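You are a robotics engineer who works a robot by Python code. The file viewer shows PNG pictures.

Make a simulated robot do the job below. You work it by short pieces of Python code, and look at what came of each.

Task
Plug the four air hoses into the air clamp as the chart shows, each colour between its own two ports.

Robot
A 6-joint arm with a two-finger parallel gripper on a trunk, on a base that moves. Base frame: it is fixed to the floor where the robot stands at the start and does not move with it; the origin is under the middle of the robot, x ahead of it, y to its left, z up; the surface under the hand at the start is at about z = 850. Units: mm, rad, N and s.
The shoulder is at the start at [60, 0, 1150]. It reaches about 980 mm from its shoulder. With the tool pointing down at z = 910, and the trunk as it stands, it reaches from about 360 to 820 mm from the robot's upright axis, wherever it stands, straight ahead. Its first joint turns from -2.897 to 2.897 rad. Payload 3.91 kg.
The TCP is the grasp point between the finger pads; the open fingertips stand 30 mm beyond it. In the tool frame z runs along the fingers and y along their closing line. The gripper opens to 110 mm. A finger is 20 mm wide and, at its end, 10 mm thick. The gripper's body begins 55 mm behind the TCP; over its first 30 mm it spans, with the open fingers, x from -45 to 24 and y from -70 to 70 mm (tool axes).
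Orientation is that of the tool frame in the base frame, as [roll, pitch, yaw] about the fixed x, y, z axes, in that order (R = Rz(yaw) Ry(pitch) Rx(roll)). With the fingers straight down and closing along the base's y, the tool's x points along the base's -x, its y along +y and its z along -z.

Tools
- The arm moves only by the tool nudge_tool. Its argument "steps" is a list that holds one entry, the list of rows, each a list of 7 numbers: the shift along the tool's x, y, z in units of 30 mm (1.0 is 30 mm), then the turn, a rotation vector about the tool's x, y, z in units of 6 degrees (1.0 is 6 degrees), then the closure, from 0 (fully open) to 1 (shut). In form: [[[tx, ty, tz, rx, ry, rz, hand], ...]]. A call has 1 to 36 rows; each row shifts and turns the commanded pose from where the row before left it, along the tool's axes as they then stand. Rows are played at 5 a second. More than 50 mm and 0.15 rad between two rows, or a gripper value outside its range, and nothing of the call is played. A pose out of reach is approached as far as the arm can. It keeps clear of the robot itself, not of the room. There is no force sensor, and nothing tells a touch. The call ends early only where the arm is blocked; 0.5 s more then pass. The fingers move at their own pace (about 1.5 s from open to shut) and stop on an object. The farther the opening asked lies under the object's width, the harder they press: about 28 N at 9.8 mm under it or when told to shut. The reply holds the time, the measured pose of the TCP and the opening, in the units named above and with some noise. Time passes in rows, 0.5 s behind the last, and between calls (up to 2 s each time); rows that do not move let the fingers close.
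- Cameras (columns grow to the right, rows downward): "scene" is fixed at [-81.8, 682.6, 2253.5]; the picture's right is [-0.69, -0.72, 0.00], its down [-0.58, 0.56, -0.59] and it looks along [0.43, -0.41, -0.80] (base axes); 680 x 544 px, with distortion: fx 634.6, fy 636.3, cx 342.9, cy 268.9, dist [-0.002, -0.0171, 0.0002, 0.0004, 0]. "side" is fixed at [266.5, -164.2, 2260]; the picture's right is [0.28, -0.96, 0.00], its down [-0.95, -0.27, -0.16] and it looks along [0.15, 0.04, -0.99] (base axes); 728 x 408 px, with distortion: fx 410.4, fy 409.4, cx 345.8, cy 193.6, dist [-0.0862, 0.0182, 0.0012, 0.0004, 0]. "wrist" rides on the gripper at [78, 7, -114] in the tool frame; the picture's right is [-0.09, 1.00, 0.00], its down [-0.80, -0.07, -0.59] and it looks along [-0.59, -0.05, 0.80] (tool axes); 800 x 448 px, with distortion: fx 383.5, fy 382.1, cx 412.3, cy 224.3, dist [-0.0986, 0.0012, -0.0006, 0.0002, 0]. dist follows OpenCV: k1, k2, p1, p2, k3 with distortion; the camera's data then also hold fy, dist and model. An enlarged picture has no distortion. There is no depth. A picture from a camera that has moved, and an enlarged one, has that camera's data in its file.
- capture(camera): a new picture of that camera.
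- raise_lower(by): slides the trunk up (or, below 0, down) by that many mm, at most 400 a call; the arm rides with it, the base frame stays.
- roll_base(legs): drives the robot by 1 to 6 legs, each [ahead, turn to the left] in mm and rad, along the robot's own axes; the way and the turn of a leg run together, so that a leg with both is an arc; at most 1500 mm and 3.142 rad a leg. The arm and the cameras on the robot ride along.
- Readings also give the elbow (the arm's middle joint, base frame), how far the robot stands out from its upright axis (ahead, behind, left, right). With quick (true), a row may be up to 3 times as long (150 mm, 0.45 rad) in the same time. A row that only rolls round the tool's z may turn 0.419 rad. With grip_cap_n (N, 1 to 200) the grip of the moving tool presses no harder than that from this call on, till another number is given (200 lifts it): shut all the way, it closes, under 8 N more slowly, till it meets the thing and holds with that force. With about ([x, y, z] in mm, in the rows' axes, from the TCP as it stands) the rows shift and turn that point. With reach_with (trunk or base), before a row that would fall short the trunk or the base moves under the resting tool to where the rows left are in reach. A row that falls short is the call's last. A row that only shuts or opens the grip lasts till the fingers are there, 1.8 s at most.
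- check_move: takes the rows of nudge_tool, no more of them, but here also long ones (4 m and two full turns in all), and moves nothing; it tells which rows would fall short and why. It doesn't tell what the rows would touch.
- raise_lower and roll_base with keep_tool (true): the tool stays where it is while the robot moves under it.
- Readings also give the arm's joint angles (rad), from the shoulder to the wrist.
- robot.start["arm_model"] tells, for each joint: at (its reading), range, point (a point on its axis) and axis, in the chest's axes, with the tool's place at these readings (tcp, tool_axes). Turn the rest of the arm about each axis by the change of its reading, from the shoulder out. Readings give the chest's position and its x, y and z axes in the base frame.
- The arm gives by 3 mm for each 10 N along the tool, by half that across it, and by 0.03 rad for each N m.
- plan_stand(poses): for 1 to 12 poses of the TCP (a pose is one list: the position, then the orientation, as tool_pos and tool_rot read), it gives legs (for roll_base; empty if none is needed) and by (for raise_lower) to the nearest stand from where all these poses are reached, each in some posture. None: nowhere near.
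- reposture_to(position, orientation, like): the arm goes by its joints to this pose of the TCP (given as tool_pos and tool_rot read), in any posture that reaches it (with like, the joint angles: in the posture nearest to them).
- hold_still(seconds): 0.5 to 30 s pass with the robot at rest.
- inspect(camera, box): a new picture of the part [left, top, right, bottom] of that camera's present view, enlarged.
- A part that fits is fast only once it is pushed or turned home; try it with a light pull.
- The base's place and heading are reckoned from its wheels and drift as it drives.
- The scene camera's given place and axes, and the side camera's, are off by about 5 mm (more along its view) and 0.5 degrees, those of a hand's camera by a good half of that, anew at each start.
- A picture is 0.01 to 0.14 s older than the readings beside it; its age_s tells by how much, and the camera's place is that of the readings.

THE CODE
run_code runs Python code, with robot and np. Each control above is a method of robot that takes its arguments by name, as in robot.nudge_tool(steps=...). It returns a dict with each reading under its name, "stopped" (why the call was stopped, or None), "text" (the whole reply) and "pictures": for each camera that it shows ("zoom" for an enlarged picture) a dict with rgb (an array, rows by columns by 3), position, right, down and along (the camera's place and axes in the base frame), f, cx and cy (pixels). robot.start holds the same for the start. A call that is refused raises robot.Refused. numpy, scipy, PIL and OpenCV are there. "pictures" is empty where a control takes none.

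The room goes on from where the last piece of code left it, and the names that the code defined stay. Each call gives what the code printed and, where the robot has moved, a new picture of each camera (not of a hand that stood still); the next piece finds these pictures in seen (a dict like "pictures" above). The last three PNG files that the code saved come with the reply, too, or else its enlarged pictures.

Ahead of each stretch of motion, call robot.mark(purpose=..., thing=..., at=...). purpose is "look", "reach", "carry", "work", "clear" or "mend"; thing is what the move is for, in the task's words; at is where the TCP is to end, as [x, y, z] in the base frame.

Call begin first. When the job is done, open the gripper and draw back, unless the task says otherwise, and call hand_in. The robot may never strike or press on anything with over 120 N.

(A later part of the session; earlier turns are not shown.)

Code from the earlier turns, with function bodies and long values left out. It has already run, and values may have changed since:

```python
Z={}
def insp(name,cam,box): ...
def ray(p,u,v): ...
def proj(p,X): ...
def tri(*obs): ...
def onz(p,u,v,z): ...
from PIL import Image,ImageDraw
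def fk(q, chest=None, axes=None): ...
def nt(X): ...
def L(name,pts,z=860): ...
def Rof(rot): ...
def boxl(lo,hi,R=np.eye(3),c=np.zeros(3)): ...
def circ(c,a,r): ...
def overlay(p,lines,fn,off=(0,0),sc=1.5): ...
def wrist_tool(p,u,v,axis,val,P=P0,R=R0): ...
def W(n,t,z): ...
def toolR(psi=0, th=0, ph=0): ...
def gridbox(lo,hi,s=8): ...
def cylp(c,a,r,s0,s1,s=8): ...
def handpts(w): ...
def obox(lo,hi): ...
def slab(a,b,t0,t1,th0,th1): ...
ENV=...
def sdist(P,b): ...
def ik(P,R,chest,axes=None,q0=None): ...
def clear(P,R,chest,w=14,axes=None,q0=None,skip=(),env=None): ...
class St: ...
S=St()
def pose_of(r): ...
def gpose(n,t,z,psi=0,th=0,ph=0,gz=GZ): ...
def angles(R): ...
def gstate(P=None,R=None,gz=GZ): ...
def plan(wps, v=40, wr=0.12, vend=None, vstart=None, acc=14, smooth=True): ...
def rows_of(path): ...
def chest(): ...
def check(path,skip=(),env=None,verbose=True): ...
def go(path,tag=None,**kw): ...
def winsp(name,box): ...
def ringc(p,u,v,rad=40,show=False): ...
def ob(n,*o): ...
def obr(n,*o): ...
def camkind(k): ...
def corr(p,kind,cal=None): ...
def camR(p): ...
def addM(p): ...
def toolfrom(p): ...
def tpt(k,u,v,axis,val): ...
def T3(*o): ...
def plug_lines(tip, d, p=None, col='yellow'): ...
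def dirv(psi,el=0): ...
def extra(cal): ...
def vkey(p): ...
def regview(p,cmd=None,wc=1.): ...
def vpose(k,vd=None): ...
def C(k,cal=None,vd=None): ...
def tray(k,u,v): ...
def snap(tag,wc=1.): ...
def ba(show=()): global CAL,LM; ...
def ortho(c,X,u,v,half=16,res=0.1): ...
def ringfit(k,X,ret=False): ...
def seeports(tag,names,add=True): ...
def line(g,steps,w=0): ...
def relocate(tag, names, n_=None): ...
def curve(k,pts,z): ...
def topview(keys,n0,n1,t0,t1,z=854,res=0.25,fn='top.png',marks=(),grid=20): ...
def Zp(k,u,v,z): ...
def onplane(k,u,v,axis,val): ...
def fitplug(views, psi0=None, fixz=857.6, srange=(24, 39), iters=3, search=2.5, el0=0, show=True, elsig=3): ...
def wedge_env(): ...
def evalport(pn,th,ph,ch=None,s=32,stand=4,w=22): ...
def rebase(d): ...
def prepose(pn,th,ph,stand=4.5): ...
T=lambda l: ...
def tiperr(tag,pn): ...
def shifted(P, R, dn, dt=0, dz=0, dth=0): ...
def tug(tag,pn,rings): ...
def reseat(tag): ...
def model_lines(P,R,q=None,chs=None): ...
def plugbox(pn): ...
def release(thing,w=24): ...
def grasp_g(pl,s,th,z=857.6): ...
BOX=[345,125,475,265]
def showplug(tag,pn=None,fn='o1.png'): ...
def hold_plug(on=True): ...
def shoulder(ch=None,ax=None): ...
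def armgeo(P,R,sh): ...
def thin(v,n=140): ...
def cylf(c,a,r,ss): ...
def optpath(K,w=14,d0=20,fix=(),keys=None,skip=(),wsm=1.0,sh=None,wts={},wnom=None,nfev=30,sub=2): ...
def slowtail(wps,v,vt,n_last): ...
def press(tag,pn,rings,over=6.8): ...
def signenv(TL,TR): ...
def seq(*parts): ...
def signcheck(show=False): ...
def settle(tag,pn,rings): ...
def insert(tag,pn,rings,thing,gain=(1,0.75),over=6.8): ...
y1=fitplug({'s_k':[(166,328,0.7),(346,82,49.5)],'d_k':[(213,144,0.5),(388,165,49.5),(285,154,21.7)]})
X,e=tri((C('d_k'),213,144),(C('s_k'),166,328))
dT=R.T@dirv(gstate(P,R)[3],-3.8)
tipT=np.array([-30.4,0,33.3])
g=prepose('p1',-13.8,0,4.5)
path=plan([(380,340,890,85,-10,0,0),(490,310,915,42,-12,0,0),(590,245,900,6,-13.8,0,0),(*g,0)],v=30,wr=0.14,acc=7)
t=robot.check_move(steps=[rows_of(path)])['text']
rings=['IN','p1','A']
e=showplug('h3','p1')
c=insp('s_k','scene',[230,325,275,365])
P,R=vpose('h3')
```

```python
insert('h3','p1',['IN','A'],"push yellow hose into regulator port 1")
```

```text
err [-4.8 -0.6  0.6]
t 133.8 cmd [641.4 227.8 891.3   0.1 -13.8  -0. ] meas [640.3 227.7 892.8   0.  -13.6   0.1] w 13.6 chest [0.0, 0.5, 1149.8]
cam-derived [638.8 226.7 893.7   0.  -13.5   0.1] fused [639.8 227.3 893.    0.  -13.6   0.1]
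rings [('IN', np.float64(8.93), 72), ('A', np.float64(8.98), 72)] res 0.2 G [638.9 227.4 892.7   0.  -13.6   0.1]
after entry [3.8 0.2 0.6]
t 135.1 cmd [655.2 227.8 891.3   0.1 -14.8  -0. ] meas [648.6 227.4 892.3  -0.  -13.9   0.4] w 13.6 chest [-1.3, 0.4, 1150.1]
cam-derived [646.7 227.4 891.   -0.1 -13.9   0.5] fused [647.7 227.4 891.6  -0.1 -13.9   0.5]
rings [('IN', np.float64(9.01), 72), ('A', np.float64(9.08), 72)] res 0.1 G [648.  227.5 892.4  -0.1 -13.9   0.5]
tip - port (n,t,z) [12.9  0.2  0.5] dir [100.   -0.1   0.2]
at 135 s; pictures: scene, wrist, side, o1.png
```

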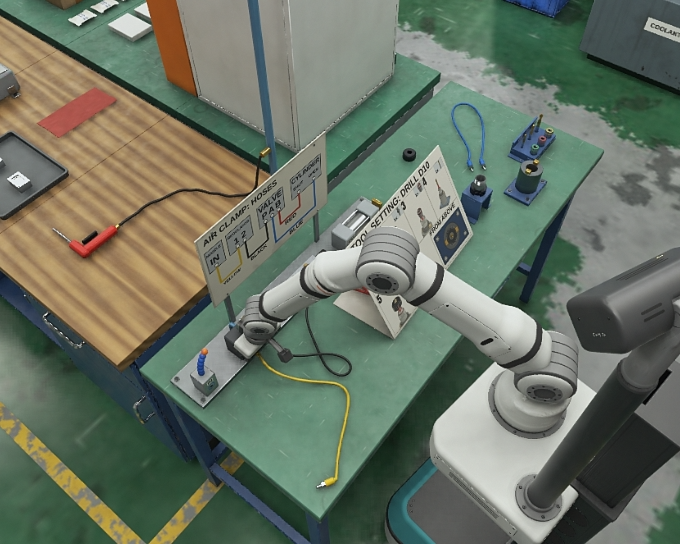

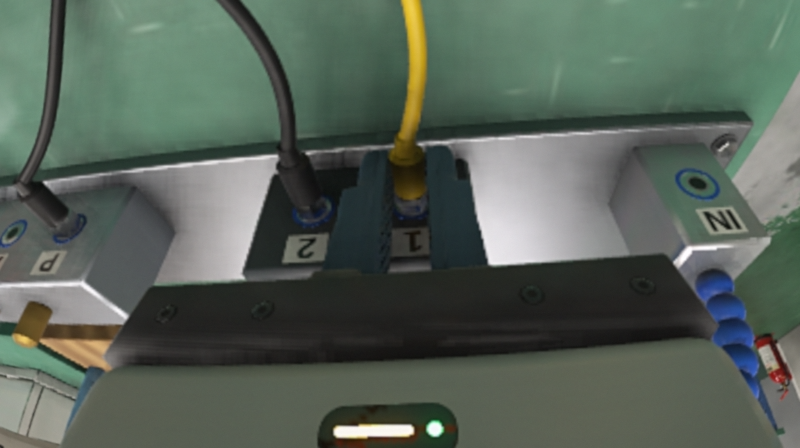

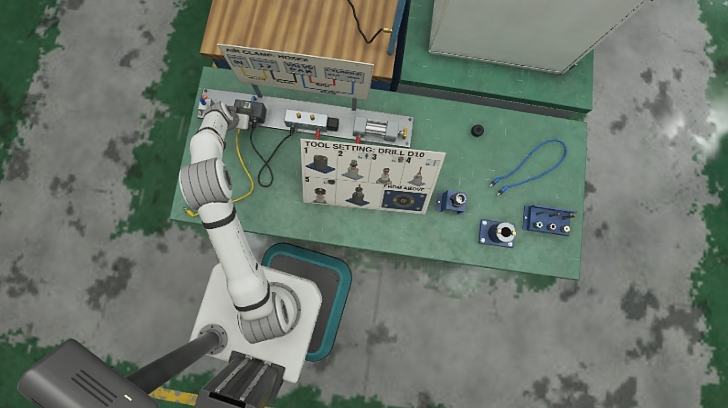

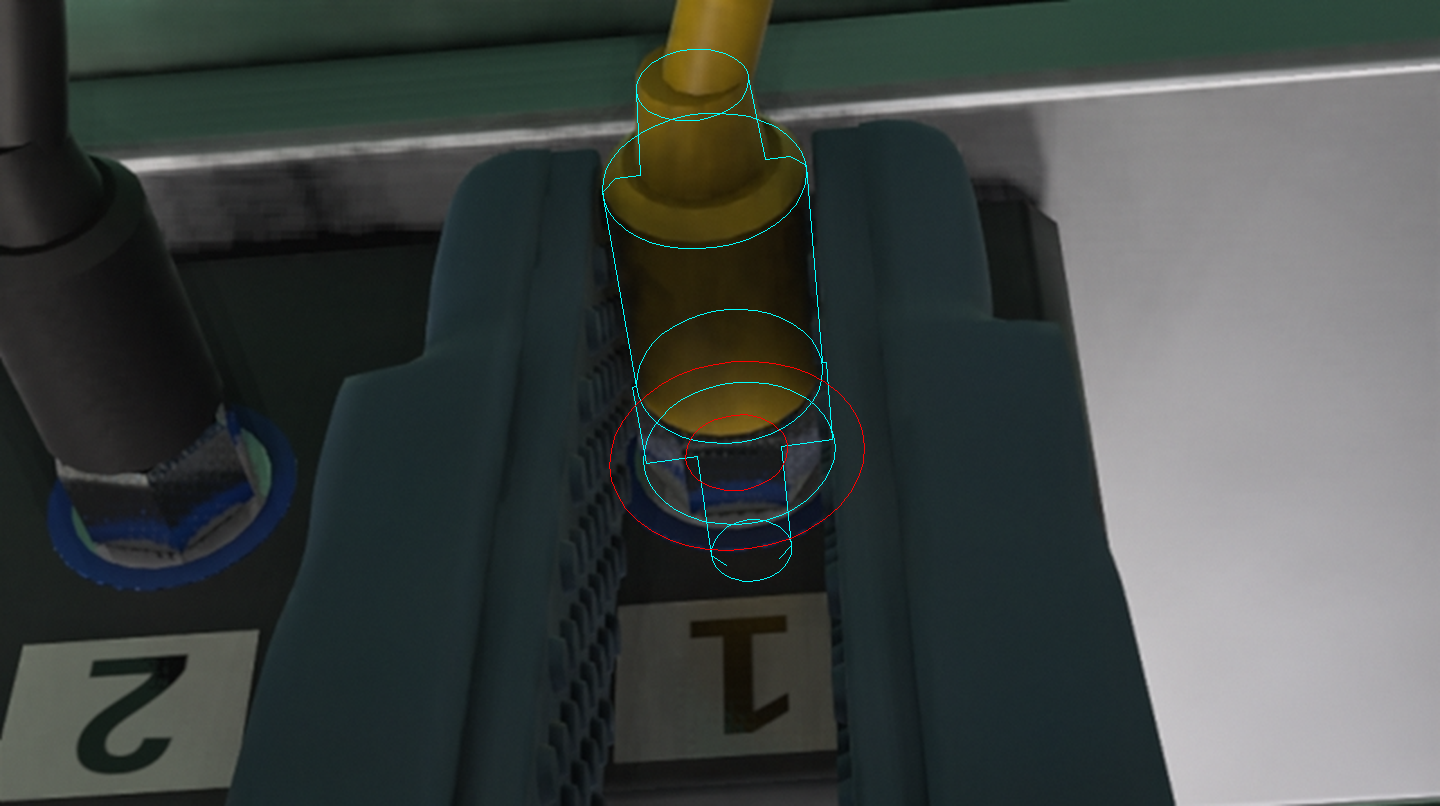

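```python
reseat('h3h');tug('h3','p1',['IN','A'])
insp('s_k','scene',[302,462,352,502]);insp('d_k','side',[172,197,216,229])
Image.fromarray(Z['s_k']['rgb']).save('o2.png');Image.fromarray(Z['d_k']['rgb']).save('o3.png')
```

```text
reseat [-0.4 -0.3  1.1]
t 136.0 cmd [644.7 227.5 892.4   0.1 -13.3  -0. ] meas [648.6 227.2 892.4   0.2 -13.8  -0. ] w 13.6 chest [0.2, 0.0, 1150.8]
cam-derived [647.2 227.6 892.    0.2 -13.6   0. ] fused [647.9 227.4 892.2   0.2 -13.7  -0. ]
rings [('IN', np.float64(9.01), 72), ('A', np.float64(9.03), 72)] res 0.2 G [648.  227.3 892.6   0.2 -13.7  -0. ]
tip - port (n,t,z) [12.9  0.1  0.6] dir [100.    0.3  -0.2]
at 136 s; pictures: scene, wrist, side, o1.png, o2.png, o3.png
```

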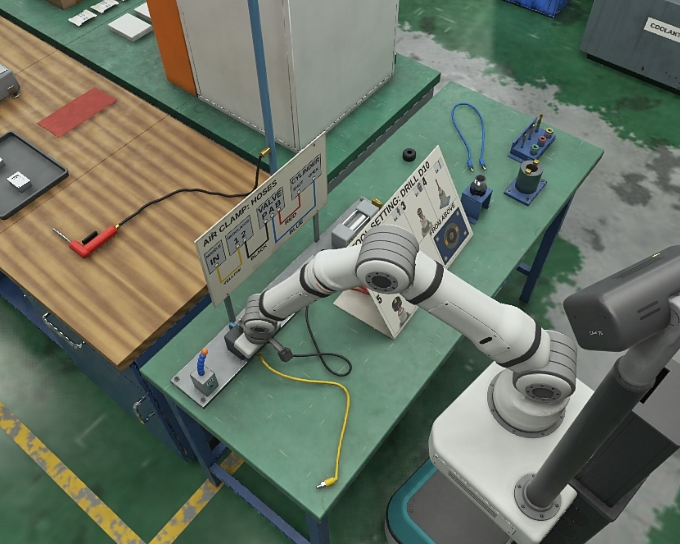

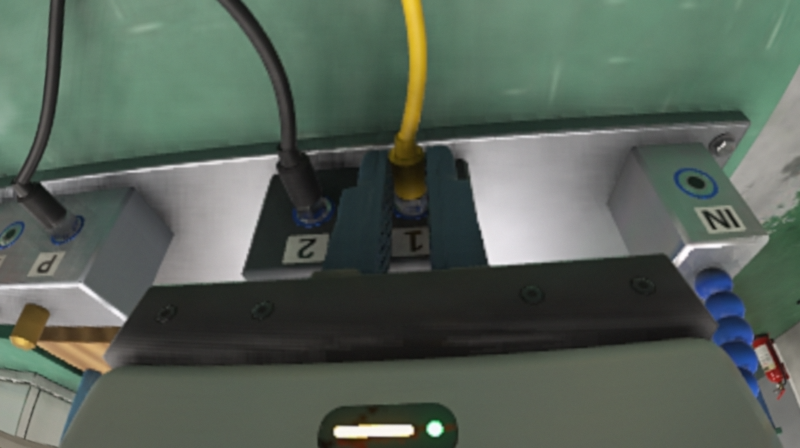

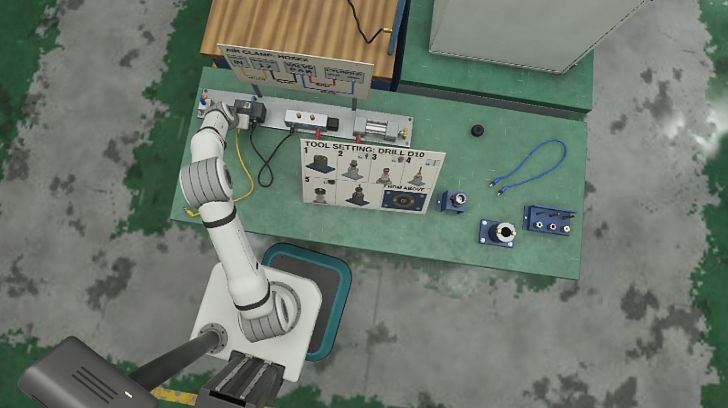

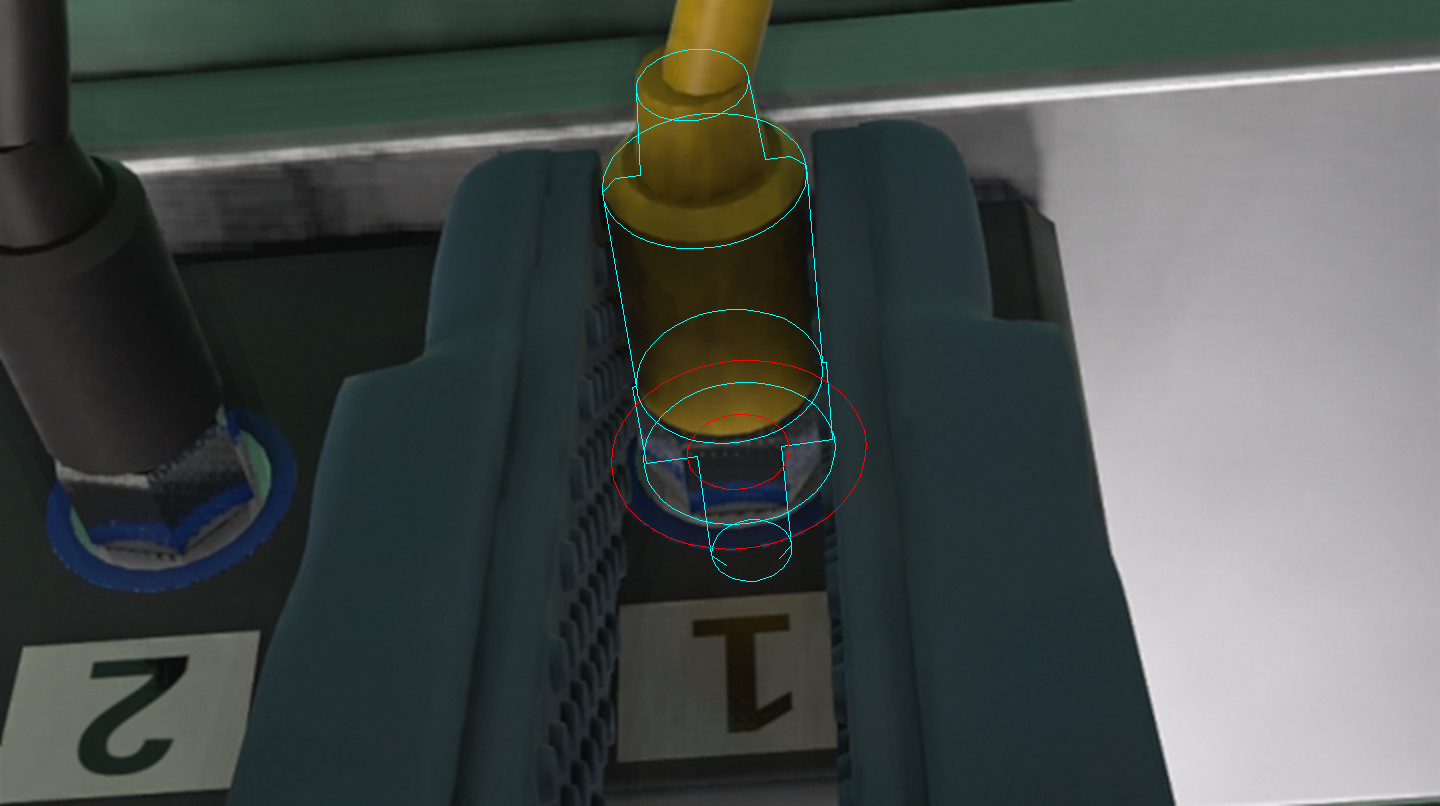

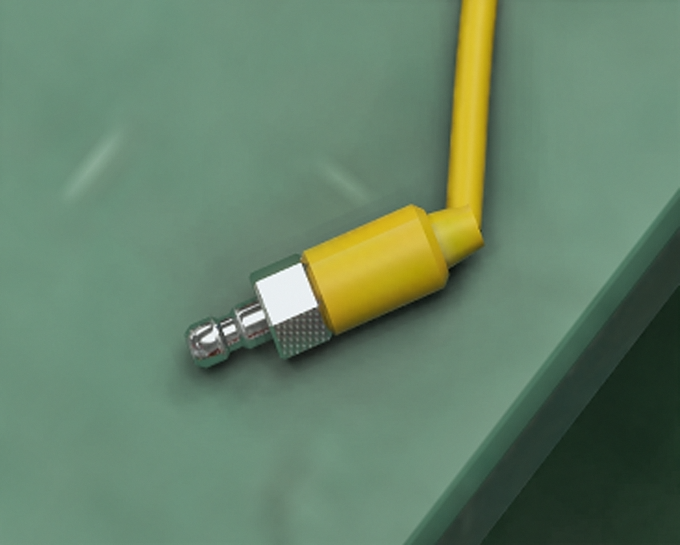

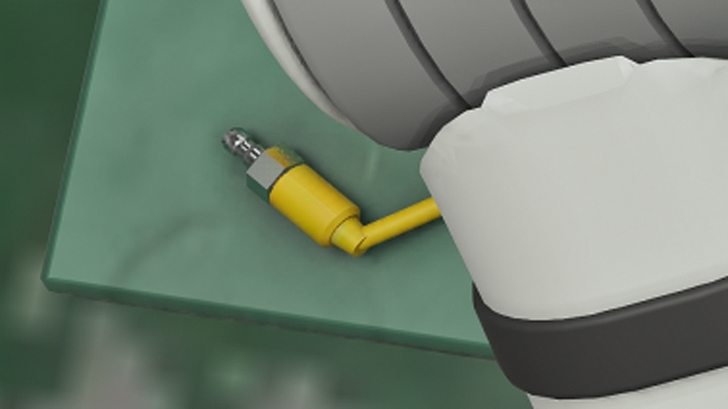

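```python
y2=fitplug({'s_k':[(190,349,0.6),(477,225,49.5),(318,293,21.7)],'d_k':[(229,132,0.5),(359,246,49.5)]},elsig=8,fixz=857.9)
hold_plug(False);ENV['plug1']=plugbox('p1')
insp('n1','scene',[185,340,225,395]);insp('n2','side',[190,85,225,120])
for th in(-6,-10,-13):
    for ph in(0,12):print(th,ph,evalport('IN',th,ph,s=34))
    q,ok=ik(*gpose(*grasp_g(y2,34,th)),*chest());print(ok,np.round(q,2).tolist())
```

```text
tip [330.1 381.3 855.6] psi 60.1 el -3.0 r 7.04 grip(32) [314.1 353.6 857.3] rms 0.74 32
-6 0 [(0.5, 'body', 'spout'), (10.7, 'finger', 'noz'), (23.6, 'flange', 'spout'), (28.2, 'finger', 'rail')]
-6 12 [(0.5, 'body', 'spout'), (10.7, 'finger', 'noz'), (23.9, 'finger', 'rail'), (25.5, 'flange', 'spout')]
True [-1.09, 0.69, 0.0, 2.19, 0.06, 0.16, -0.15]
-10 0 [(7.1, 'body', 'spout'), (10.6, 'finger', 'noz'), (28.5, 'finger', 'rail'), (30.8, 'flange', 'spout')]
-10 12 [(7.1, 'body', 'spout'), (10.6, 'finger', 'noz'), (24.3, 'finger', 'rail'), (31.3, 'finger', 'spout')]
True [-1.09, 0.68, 0.0, 2.24, -2.83, -0.05, 2.73]
-13 0 [(10.5, 'finger', 'noz'), (12.0, 'body', 'spout'), (28.7, 'finger', 'rail'), (33.7, 'finger', 'spout')]
-13 12 [(10.5, 'finger', 'noz'), (12.0, 'body', 'spout'), (24.5, 'finger', 'rail'), (31.5, 'finger', 'table')]
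True [-1.08, 0.68, 0.0, 2.27, -0.6, -0.04, 0.5]
at 136 s; pictures: fit.png
```

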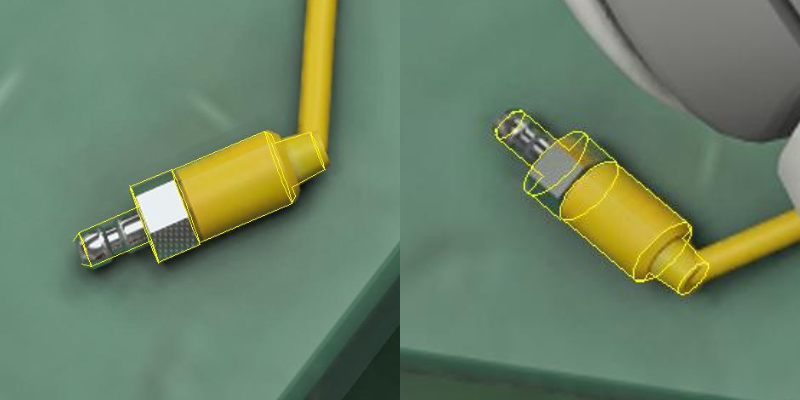

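```python
g=grasp_g(y2,34,-8,857.2);h=g.copy();h[:3]+=nt(-toolR(*g[3:])[:,2])*35
g0=gstate(*S.seat)
release("yellow hose, first plug")
robot.mark(purpose="reach",thing="yellow hose, second plug",at=gpose(*g)[0].round().tolist())
path=plan([(*(g0+[-6,0,22,0,0,0]),24),(500,290,930,28,-10,0,28),(h[0]+12,h[1]-2,h[2]+5,*g[3:],30),(*g,30)],v=42,wr=0.14,vend=2,acc=10,vstart=6)
o=check(path,skip=[('finger','table')]);t=robot.check_move(steps=[rows_of(path)])['text'];print(t)
if o[0][0][0]>2 and 'every row' in t:
    r=go(path);snap('i1');winsp('i1c',BOX)
    overlay(C('i1c'),plug_lines(y2[0],y2[1],C('i1c'),'cyan'),'o1.png',sc=1.8)
    P,R=vpose('i1');print(R.T@(y2[0]-P),r['joint angles'])
```

```text
t 136.8 cmd [648.  227.5 892.4   0.1 -13.8  -0. ] meas [649.2 227.4 893.    0.1 -13.8   0. ] w 23.5 chest [0.6, 1.0, 1150.9]
15 rows [((4.2, 0), ('finger', 'plug1')), ((9.1, 0), ('finger', 'reg')), ((15.6, 0), ('finger', 'plug2')), ((31.3, 0), ('body', 'gauge')), ((31.8, 0), ('finger', 'gauge')), ((38.5, 0), ('finger', 'rail')), ((83.6, 14), ('body', 'table'))] q end [-1.09, 0.69, 0.0, 2.21, 0.13, 0.1, -0.23]
every row is in reach
t 140.2 cmd [313.1 351.9 857.2  60.1  -8.   -0. ] meas [311.6 352.  857.2  60.1  -8.   -0. ] w 29.5 chest [0.7, 1.2, 1150.8]
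cam-derived [312.2 351.  856.5  60.2  -7.9   0. ] fused [312.3 351.6 857.   60.1  -8.   -0. ]
[-34.1  -0.6  32.1] [-1.091, 0.686, 0.0, 2.213, 0.129, 0.105, -0.225]
at 140 s; pictures: scene, wrist, side, o1.png
```

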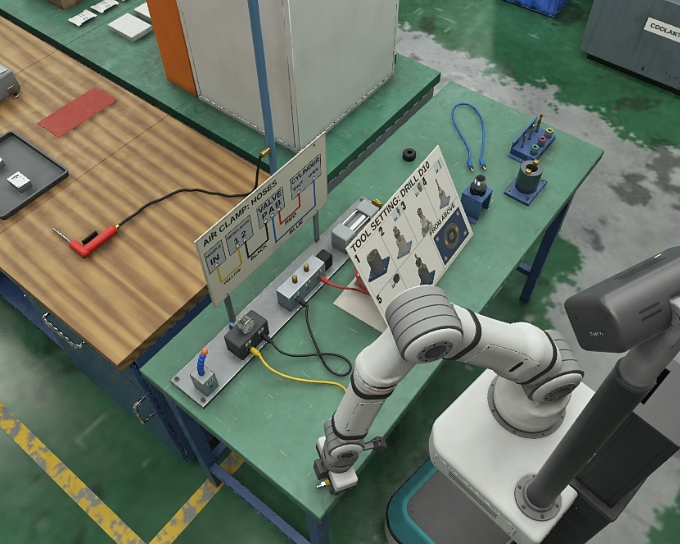

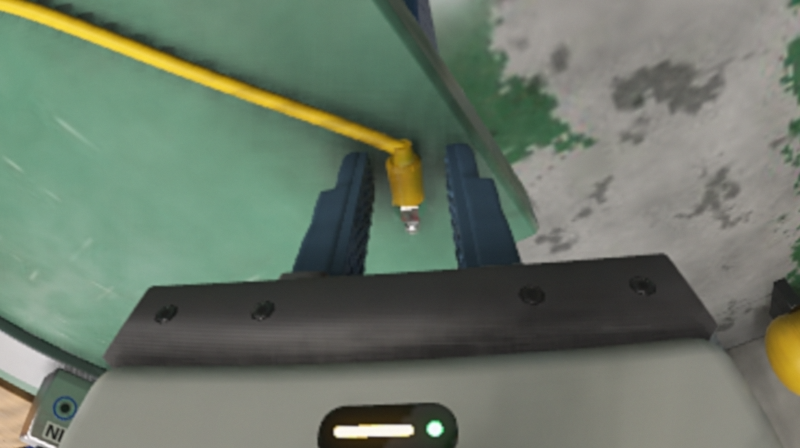

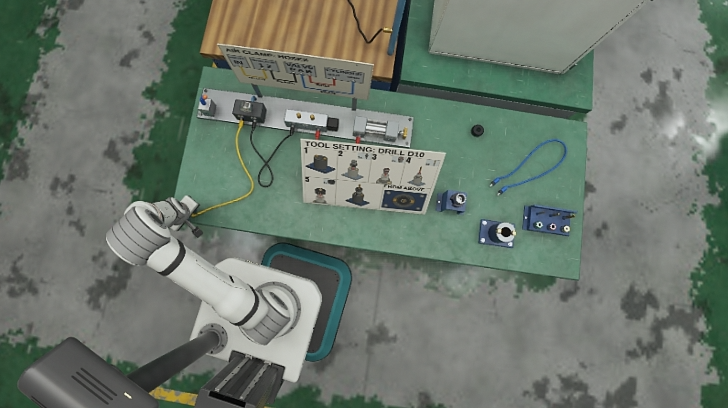

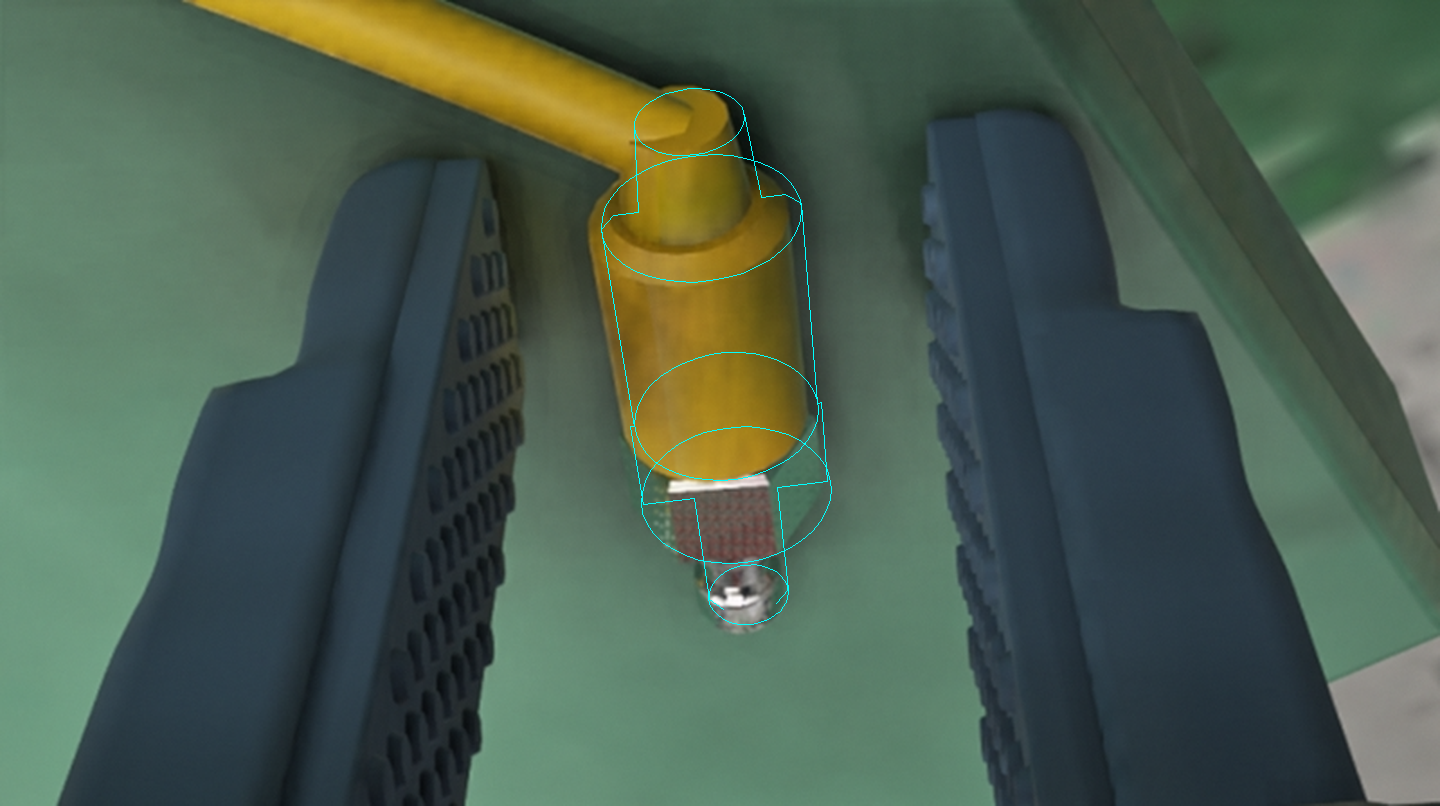

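```python
go([(S.P,S.R,0)]);snap('i2')
P,R=vpose('i2');dT=R.T@dirv(gstate(P,R)[3],-3.6);tipT=np.array([-34.5,0,31.8]);hold_plug();showplug('i2',None,'o2.png')
g=prepose('IN',-11.6,0,4.5);print(g)
robot.mark(purpose="carry",thing="yellow hose to nozzle port IN",at=gpose(g[0]+17,*g[1:])[0].round().tolist())
path=plan([(335,358,888,55,-8,0,0),(460,368,908,25,-10,0,0),(585,360,897,2,-11.6,0,0),(*g,0)],v=32,wr=0.14,acc=7)
check(path[1:],skip=[('finger','table')]);t=robot.check_move(steps=[rows_of(path)])['text'];print(t)
r=go(path);snap('i3');rings=['IN','A'];relocate('i3',rings);e=showplug('i3','IN')
```

```text
t 140.9 cmd [313.1 351.9 857.2  60.1  -8.   -0. ] meas [311.6 351.9 857.5  60.1  -8.   -0. ] w 12.6 chest [0.6, 1.0, 1150.8]
cam-derived [312.2 350.9 856.7  60.2  -7.9   0. ] fused [312.3 351.5 857.1  60.1  -8.    0. ]
[627.1 357.2 890.9   0.1 -11.6  -0. ]
15 rows [((3.9, 14), ('plug', 'noz')), ((19.5, 0), ('plug', 'table')), ((24.1, 14), ('plug', 'rail')), ((27.5, 14), ('body', 'spout')), ((28.3, 14), ('finger', 'noz')), ((32.3, 14), ('finger', 'rail')), ((65.8, 10), ('plug', 'spout'))] q end [-0.75, 0.95, 0.0, 1.41, -0.2, 0.63, 0.76]
every row is in reach
t 144.6 cmd [627.1 357.2 890.9   0.1 -11.6  -0. ] meas [626.2 357.8 892.8   0.3 -11.6  -0.1] w 12.6 chest [0.6, 1.1, 1150.8]
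cam-derived [626.1 357.8 891.8   0.4 -11.4  -0. ] fused [626.5 357.6 891.8   0.3 -11.5  -0.1]
rings [('IN', np.float64(8.99), 43)] res 0.1 G [626.7 358.  892.1   0.3 -11.5  -0.1]
tip - port (n,t,z) [-4.9  0.9  1.2] dir [100.    0.5  -0. ]
at 145 s; pictures: scene, wrist, side, o2.png, o1.png
```

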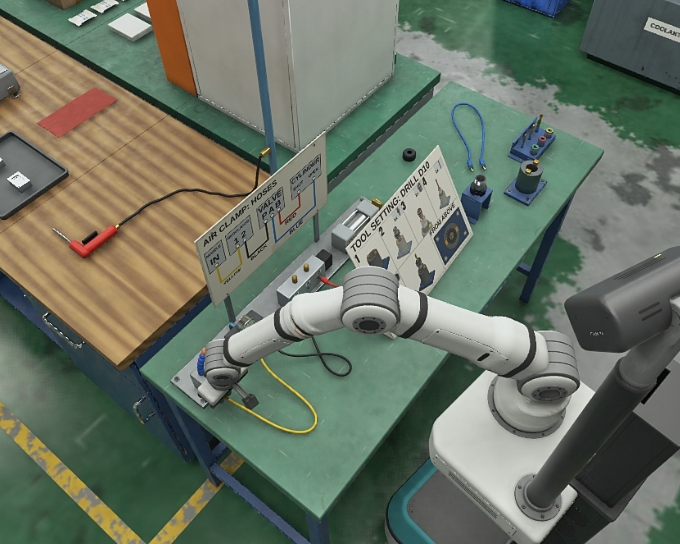

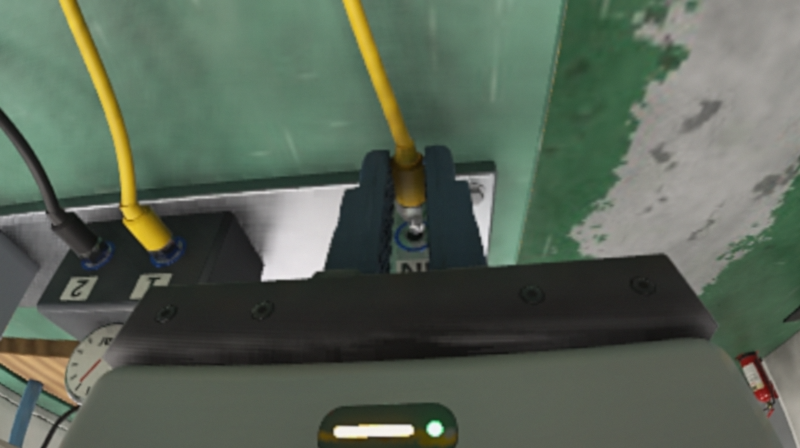

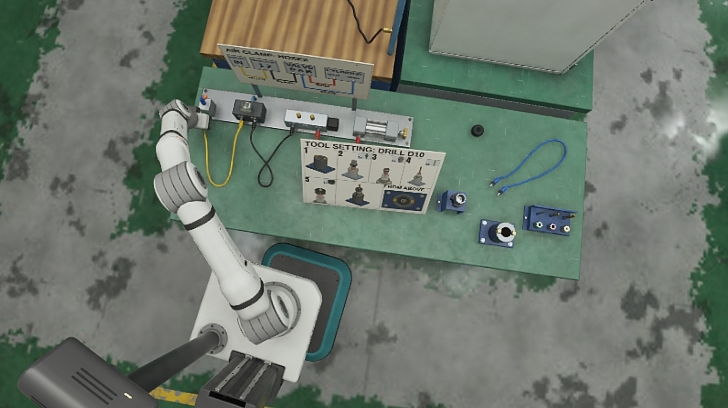

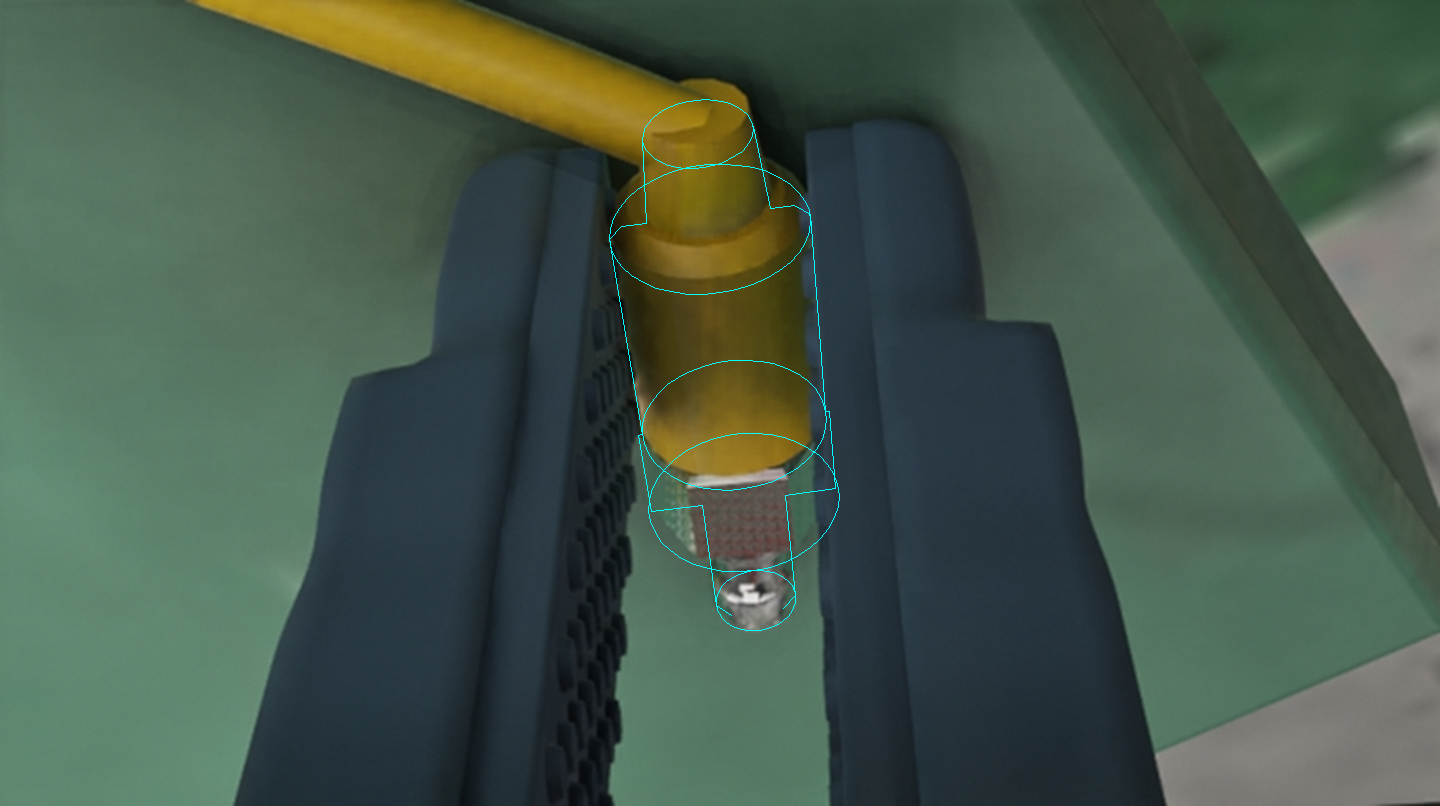

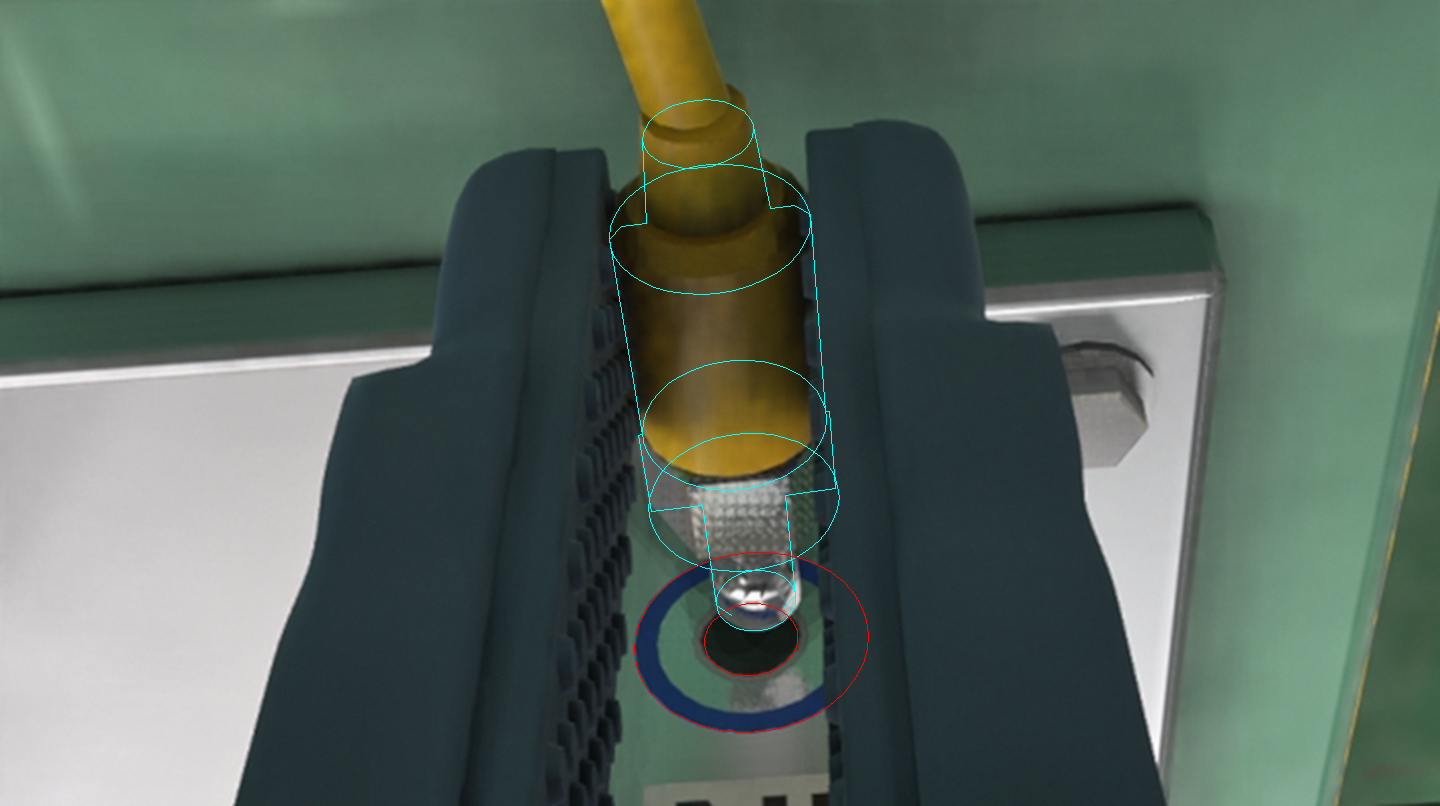

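```python
import inspect as _ins
print(gstate())
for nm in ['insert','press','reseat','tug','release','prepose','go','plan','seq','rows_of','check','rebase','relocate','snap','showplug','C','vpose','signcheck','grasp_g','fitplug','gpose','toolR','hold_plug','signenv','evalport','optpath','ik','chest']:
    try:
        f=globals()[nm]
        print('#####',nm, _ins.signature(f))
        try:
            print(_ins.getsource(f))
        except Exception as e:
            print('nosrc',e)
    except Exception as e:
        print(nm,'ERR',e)
```

```text
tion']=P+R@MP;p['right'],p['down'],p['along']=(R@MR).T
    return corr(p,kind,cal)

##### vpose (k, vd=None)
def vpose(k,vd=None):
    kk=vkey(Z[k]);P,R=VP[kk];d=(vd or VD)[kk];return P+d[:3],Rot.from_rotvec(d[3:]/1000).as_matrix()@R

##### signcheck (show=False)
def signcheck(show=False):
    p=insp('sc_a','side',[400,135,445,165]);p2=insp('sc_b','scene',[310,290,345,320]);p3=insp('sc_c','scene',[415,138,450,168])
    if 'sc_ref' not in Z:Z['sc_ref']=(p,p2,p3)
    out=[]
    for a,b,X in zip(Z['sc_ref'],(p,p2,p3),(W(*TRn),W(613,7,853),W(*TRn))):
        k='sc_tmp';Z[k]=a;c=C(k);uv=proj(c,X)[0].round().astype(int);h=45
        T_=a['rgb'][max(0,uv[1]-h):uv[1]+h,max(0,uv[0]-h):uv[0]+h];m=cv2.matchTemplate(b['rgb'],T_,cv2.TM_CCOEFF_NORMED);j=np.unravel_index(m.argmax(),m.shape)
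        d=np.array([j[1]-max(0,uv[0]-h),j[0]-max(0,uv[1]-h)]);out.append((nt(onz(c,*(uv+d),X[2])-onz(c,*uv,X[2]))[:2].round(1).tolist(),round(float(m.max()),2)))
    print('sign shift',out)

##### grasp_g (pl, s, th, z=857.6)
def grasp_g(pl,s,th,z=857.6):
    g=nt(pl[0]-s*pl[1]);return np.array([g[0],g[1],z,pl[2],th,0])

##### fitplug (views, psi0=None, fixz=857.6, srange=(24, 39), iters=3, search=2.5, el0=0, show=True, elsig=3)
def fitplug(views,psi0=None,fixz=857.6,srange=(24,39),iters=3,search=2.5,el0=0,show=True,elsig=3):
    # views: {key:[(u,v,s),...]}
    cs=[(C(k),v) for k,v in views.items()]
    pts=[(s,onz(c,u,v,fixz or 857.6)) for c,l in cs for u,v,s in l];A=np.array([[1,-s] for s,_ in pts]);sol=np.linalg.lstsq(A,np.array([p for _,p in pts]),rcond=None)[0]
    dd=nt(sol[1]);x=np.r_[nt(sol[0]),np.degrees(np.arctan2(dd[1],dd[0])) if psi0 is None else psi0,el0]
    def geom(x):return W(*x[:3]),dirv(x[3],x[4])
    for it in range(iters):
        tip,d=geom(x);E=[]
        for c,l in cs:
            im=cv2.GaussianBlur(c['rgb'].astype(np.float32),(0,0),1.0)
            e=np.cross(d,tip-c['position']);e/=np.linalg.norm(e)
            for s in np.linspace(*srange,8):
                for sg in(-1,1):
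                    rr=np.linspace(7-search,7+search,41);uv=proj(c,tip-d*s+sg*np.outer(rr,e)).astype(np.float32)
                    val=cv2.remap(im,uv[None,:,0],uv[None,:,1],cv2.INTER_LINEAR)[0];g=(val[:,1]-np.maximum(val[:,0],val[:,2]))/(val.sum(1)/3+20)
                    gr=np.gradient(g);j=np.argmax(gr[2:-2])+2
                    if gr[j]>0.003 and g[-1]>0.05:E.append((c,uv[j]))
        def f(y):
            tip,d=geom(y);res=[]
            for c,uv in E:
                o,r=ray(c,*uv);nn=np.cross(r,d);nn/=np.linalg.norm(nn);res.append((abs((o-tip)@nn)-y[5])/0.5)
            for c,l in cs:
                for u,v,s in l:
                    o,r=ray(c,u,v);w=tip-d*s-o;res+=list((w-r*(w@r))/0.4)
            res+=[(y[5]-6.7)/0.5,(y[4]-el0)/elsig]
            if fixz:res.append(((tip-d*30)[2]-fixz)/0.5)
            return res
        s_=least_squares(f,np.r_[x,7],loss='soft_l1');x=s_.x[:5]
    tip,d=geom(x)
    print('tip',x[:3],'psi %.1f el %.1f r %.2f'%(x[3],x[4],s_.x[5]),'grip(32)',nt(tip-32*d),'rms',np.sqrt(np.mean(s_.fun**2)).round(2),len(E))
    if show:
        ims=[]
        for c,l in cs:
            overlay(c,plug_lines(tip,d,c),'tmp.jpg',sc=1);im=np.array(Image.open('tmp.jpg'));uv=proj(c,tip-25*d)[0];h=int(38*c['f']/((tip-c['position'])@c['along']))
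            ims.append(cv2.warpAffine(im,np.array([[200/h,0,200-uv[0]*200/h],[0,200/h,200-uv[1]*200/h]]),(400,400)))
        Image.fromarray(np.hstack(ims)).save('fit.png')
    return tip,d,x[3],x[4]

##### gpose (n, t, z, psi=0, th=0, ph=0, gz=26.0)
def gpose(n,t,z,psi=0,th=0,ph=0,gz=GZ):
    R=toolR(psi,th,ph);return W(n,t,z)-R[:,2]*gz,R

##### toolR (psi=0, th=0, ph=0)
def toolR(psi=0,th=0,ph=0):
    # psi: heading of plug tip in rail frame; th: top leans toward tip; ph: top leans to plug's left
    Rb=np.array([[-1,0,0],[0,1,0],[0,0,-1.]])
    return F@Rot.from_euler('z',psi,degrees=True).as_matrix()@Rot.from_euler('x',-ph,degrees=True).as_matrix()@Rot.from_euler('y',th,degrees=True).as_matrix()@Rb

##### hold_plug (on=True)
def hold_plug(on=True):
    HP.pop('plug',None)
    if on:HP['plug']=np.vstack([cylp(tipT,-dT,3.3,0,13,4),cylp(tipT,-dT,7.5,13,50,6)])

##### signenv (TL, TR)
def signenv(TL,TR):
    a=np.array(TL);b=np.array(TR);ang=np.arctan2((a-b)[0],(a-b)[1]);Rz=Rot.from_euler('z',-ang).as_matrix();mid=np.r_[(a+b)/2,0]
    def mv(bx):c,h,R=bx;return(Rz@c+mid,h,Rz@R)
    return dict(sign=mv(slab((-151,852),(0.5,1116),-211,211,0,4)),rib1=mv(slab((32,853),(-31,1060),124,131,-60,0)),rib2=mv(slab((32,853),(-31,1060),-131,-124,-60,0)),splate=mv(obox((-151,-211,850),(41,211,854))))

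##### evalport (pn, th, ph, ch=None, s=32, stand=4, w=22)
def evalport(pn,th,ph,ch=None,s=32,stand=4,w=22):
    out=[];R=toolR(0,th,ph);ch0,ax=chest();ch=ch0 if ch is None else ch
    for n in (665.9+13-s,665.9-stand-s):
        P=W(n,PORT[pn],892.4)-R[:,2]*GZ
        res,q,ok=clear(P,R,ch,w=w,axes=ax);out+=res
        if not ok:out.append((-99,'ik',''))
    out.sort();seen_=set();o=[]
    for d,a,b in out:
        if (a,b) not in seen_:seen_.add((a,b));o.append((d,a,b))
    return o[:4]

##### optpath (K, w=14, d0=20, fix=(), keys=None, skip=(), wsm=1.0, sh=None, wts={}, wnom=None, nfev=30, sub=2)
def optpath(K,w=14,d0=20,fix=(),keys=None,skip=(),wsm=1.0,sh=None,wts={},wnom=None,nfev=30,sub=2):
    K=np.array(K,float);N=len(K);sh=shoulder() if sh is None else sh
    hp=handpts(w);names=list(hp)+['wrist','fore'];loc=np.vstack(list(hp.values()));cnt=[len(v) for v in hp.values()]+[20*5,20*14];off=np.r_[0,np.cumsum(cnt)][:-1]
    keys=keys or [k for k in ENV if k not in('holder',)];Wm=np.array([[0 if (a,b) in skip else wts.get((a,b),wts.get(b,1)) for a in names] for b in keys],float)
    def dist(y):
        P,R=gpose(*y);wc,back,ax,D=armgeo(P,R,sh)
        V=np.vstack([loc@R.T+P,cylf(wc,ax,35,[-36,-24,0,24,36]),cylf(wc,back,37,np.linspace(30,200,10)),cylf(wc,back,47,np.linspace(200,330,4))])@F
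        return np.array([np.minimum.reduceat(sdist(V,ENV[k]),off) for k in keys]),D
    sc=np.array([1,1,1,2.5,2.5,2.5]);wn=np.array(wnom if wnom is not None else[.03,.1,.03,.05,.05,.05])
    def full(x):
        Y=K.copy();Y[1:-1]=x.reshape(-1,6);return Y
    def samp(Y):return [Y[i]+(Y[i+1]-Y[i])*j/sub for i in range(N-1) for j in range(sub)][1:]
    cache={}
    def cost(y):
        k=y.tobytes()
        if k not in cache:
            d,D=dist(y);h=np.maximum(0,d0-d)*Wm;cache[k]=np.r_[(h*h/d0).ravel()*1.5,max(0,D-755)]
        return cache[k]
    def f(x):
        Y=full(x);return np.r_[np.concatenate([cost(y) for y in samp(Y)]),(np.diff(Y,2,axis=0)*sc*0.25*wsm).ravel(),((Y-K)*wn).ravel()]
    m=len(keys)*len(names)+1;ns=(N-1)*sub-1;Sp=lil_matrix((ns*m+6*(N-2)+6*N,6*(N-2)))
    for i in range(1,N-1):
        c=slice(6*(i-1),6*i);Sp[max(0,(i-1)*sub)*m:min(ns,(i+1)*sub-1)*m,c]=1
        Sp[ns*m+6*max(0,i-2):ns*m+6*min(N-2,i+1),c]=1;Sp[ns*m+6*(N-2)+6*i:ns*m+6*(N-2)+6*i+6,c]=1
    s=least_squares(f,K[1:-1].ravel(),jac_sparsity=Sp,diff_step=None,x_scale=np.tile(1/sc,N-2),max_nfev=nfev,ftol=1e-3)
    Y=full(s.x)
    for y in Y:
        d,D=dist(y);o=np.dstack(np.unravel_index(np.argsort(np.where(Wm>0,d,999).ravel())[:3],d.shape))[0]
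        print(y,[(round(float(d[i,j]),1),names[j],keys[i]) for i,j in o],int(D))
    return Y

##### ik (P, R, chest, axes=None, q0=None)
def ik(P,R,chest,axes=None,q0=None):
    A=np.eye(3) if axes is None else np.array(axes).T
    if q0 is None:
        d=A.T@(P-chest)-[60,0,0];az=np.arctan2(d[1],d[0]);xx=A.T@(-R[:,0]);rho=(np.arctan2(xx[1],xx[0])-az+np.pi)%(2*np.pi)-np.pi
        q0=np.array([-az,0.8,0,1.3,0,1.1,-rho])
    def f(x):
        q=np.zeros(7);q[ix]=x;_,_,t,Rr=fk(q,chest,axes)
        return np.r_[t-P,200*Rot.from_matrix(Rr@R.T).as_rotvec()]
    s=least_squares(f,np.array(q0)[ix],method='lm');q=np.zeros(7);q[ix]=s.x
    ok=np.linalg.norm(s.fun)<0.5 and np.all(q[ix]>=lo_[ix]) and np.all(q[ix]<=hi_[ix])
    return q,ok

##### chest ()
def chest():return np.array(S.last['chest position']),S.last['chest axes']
at 145 s; pictures: none, as the robot has not moved
```

```python
print(gstate())
```

```text
[627.1 357.2 890.9   0.1 -11.6  -0. ]
at 145 s; pictures: none, as the robot has not moved
```

```python
insert('i3','IN',['IN'],"push yellow hose into nozzle port IN")
```

```text
err [-4.9  0.9  0.9]
t 146.0 cmd [638.  356.3 890.    0.1 -11.6  -0. ] meas [636.4 356.8 891.4   0.1 -11.3   0. ] w 12.5 chest [0.2, 0.7, 1150.9]
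cam-derived [635.7 357.7 890.1   0.2 -11.4   0.1] fused [636.3 357.1 890.6   0.2 -11.4   0.1]
rings [('IN', np.float64(8.95), 33)] res 0.1 G [636.1 357.  890.4   0.2 -11.4   0.1]
after entry [ 4.5 -0.2 -0.5]
t 147.5 cmd [651.8 356.3 890.    0.1 -12.6  -0. ] meas [644.5 356.4 890.5   0.2 -11.9   0.3] w 12.5 chest [-1.5, -0.9, 1150.3]
cam-derived [645.2 356.9 890.8   0.2 -11.8   0.2] fused [644.9 356.7 890.6   0.2 -11.9   0.2]
rings [('IN', np.float64(8.7), 25)] res 0.1 G [645.  357.1 890.6   0.2 -11.9   0.2]
tip - port (n,t,z) [13.3 -0.1 -0.1] dir [100.    0.3   0.5]
at 148 s; pictures: scene, wrist, side, o1.png
```

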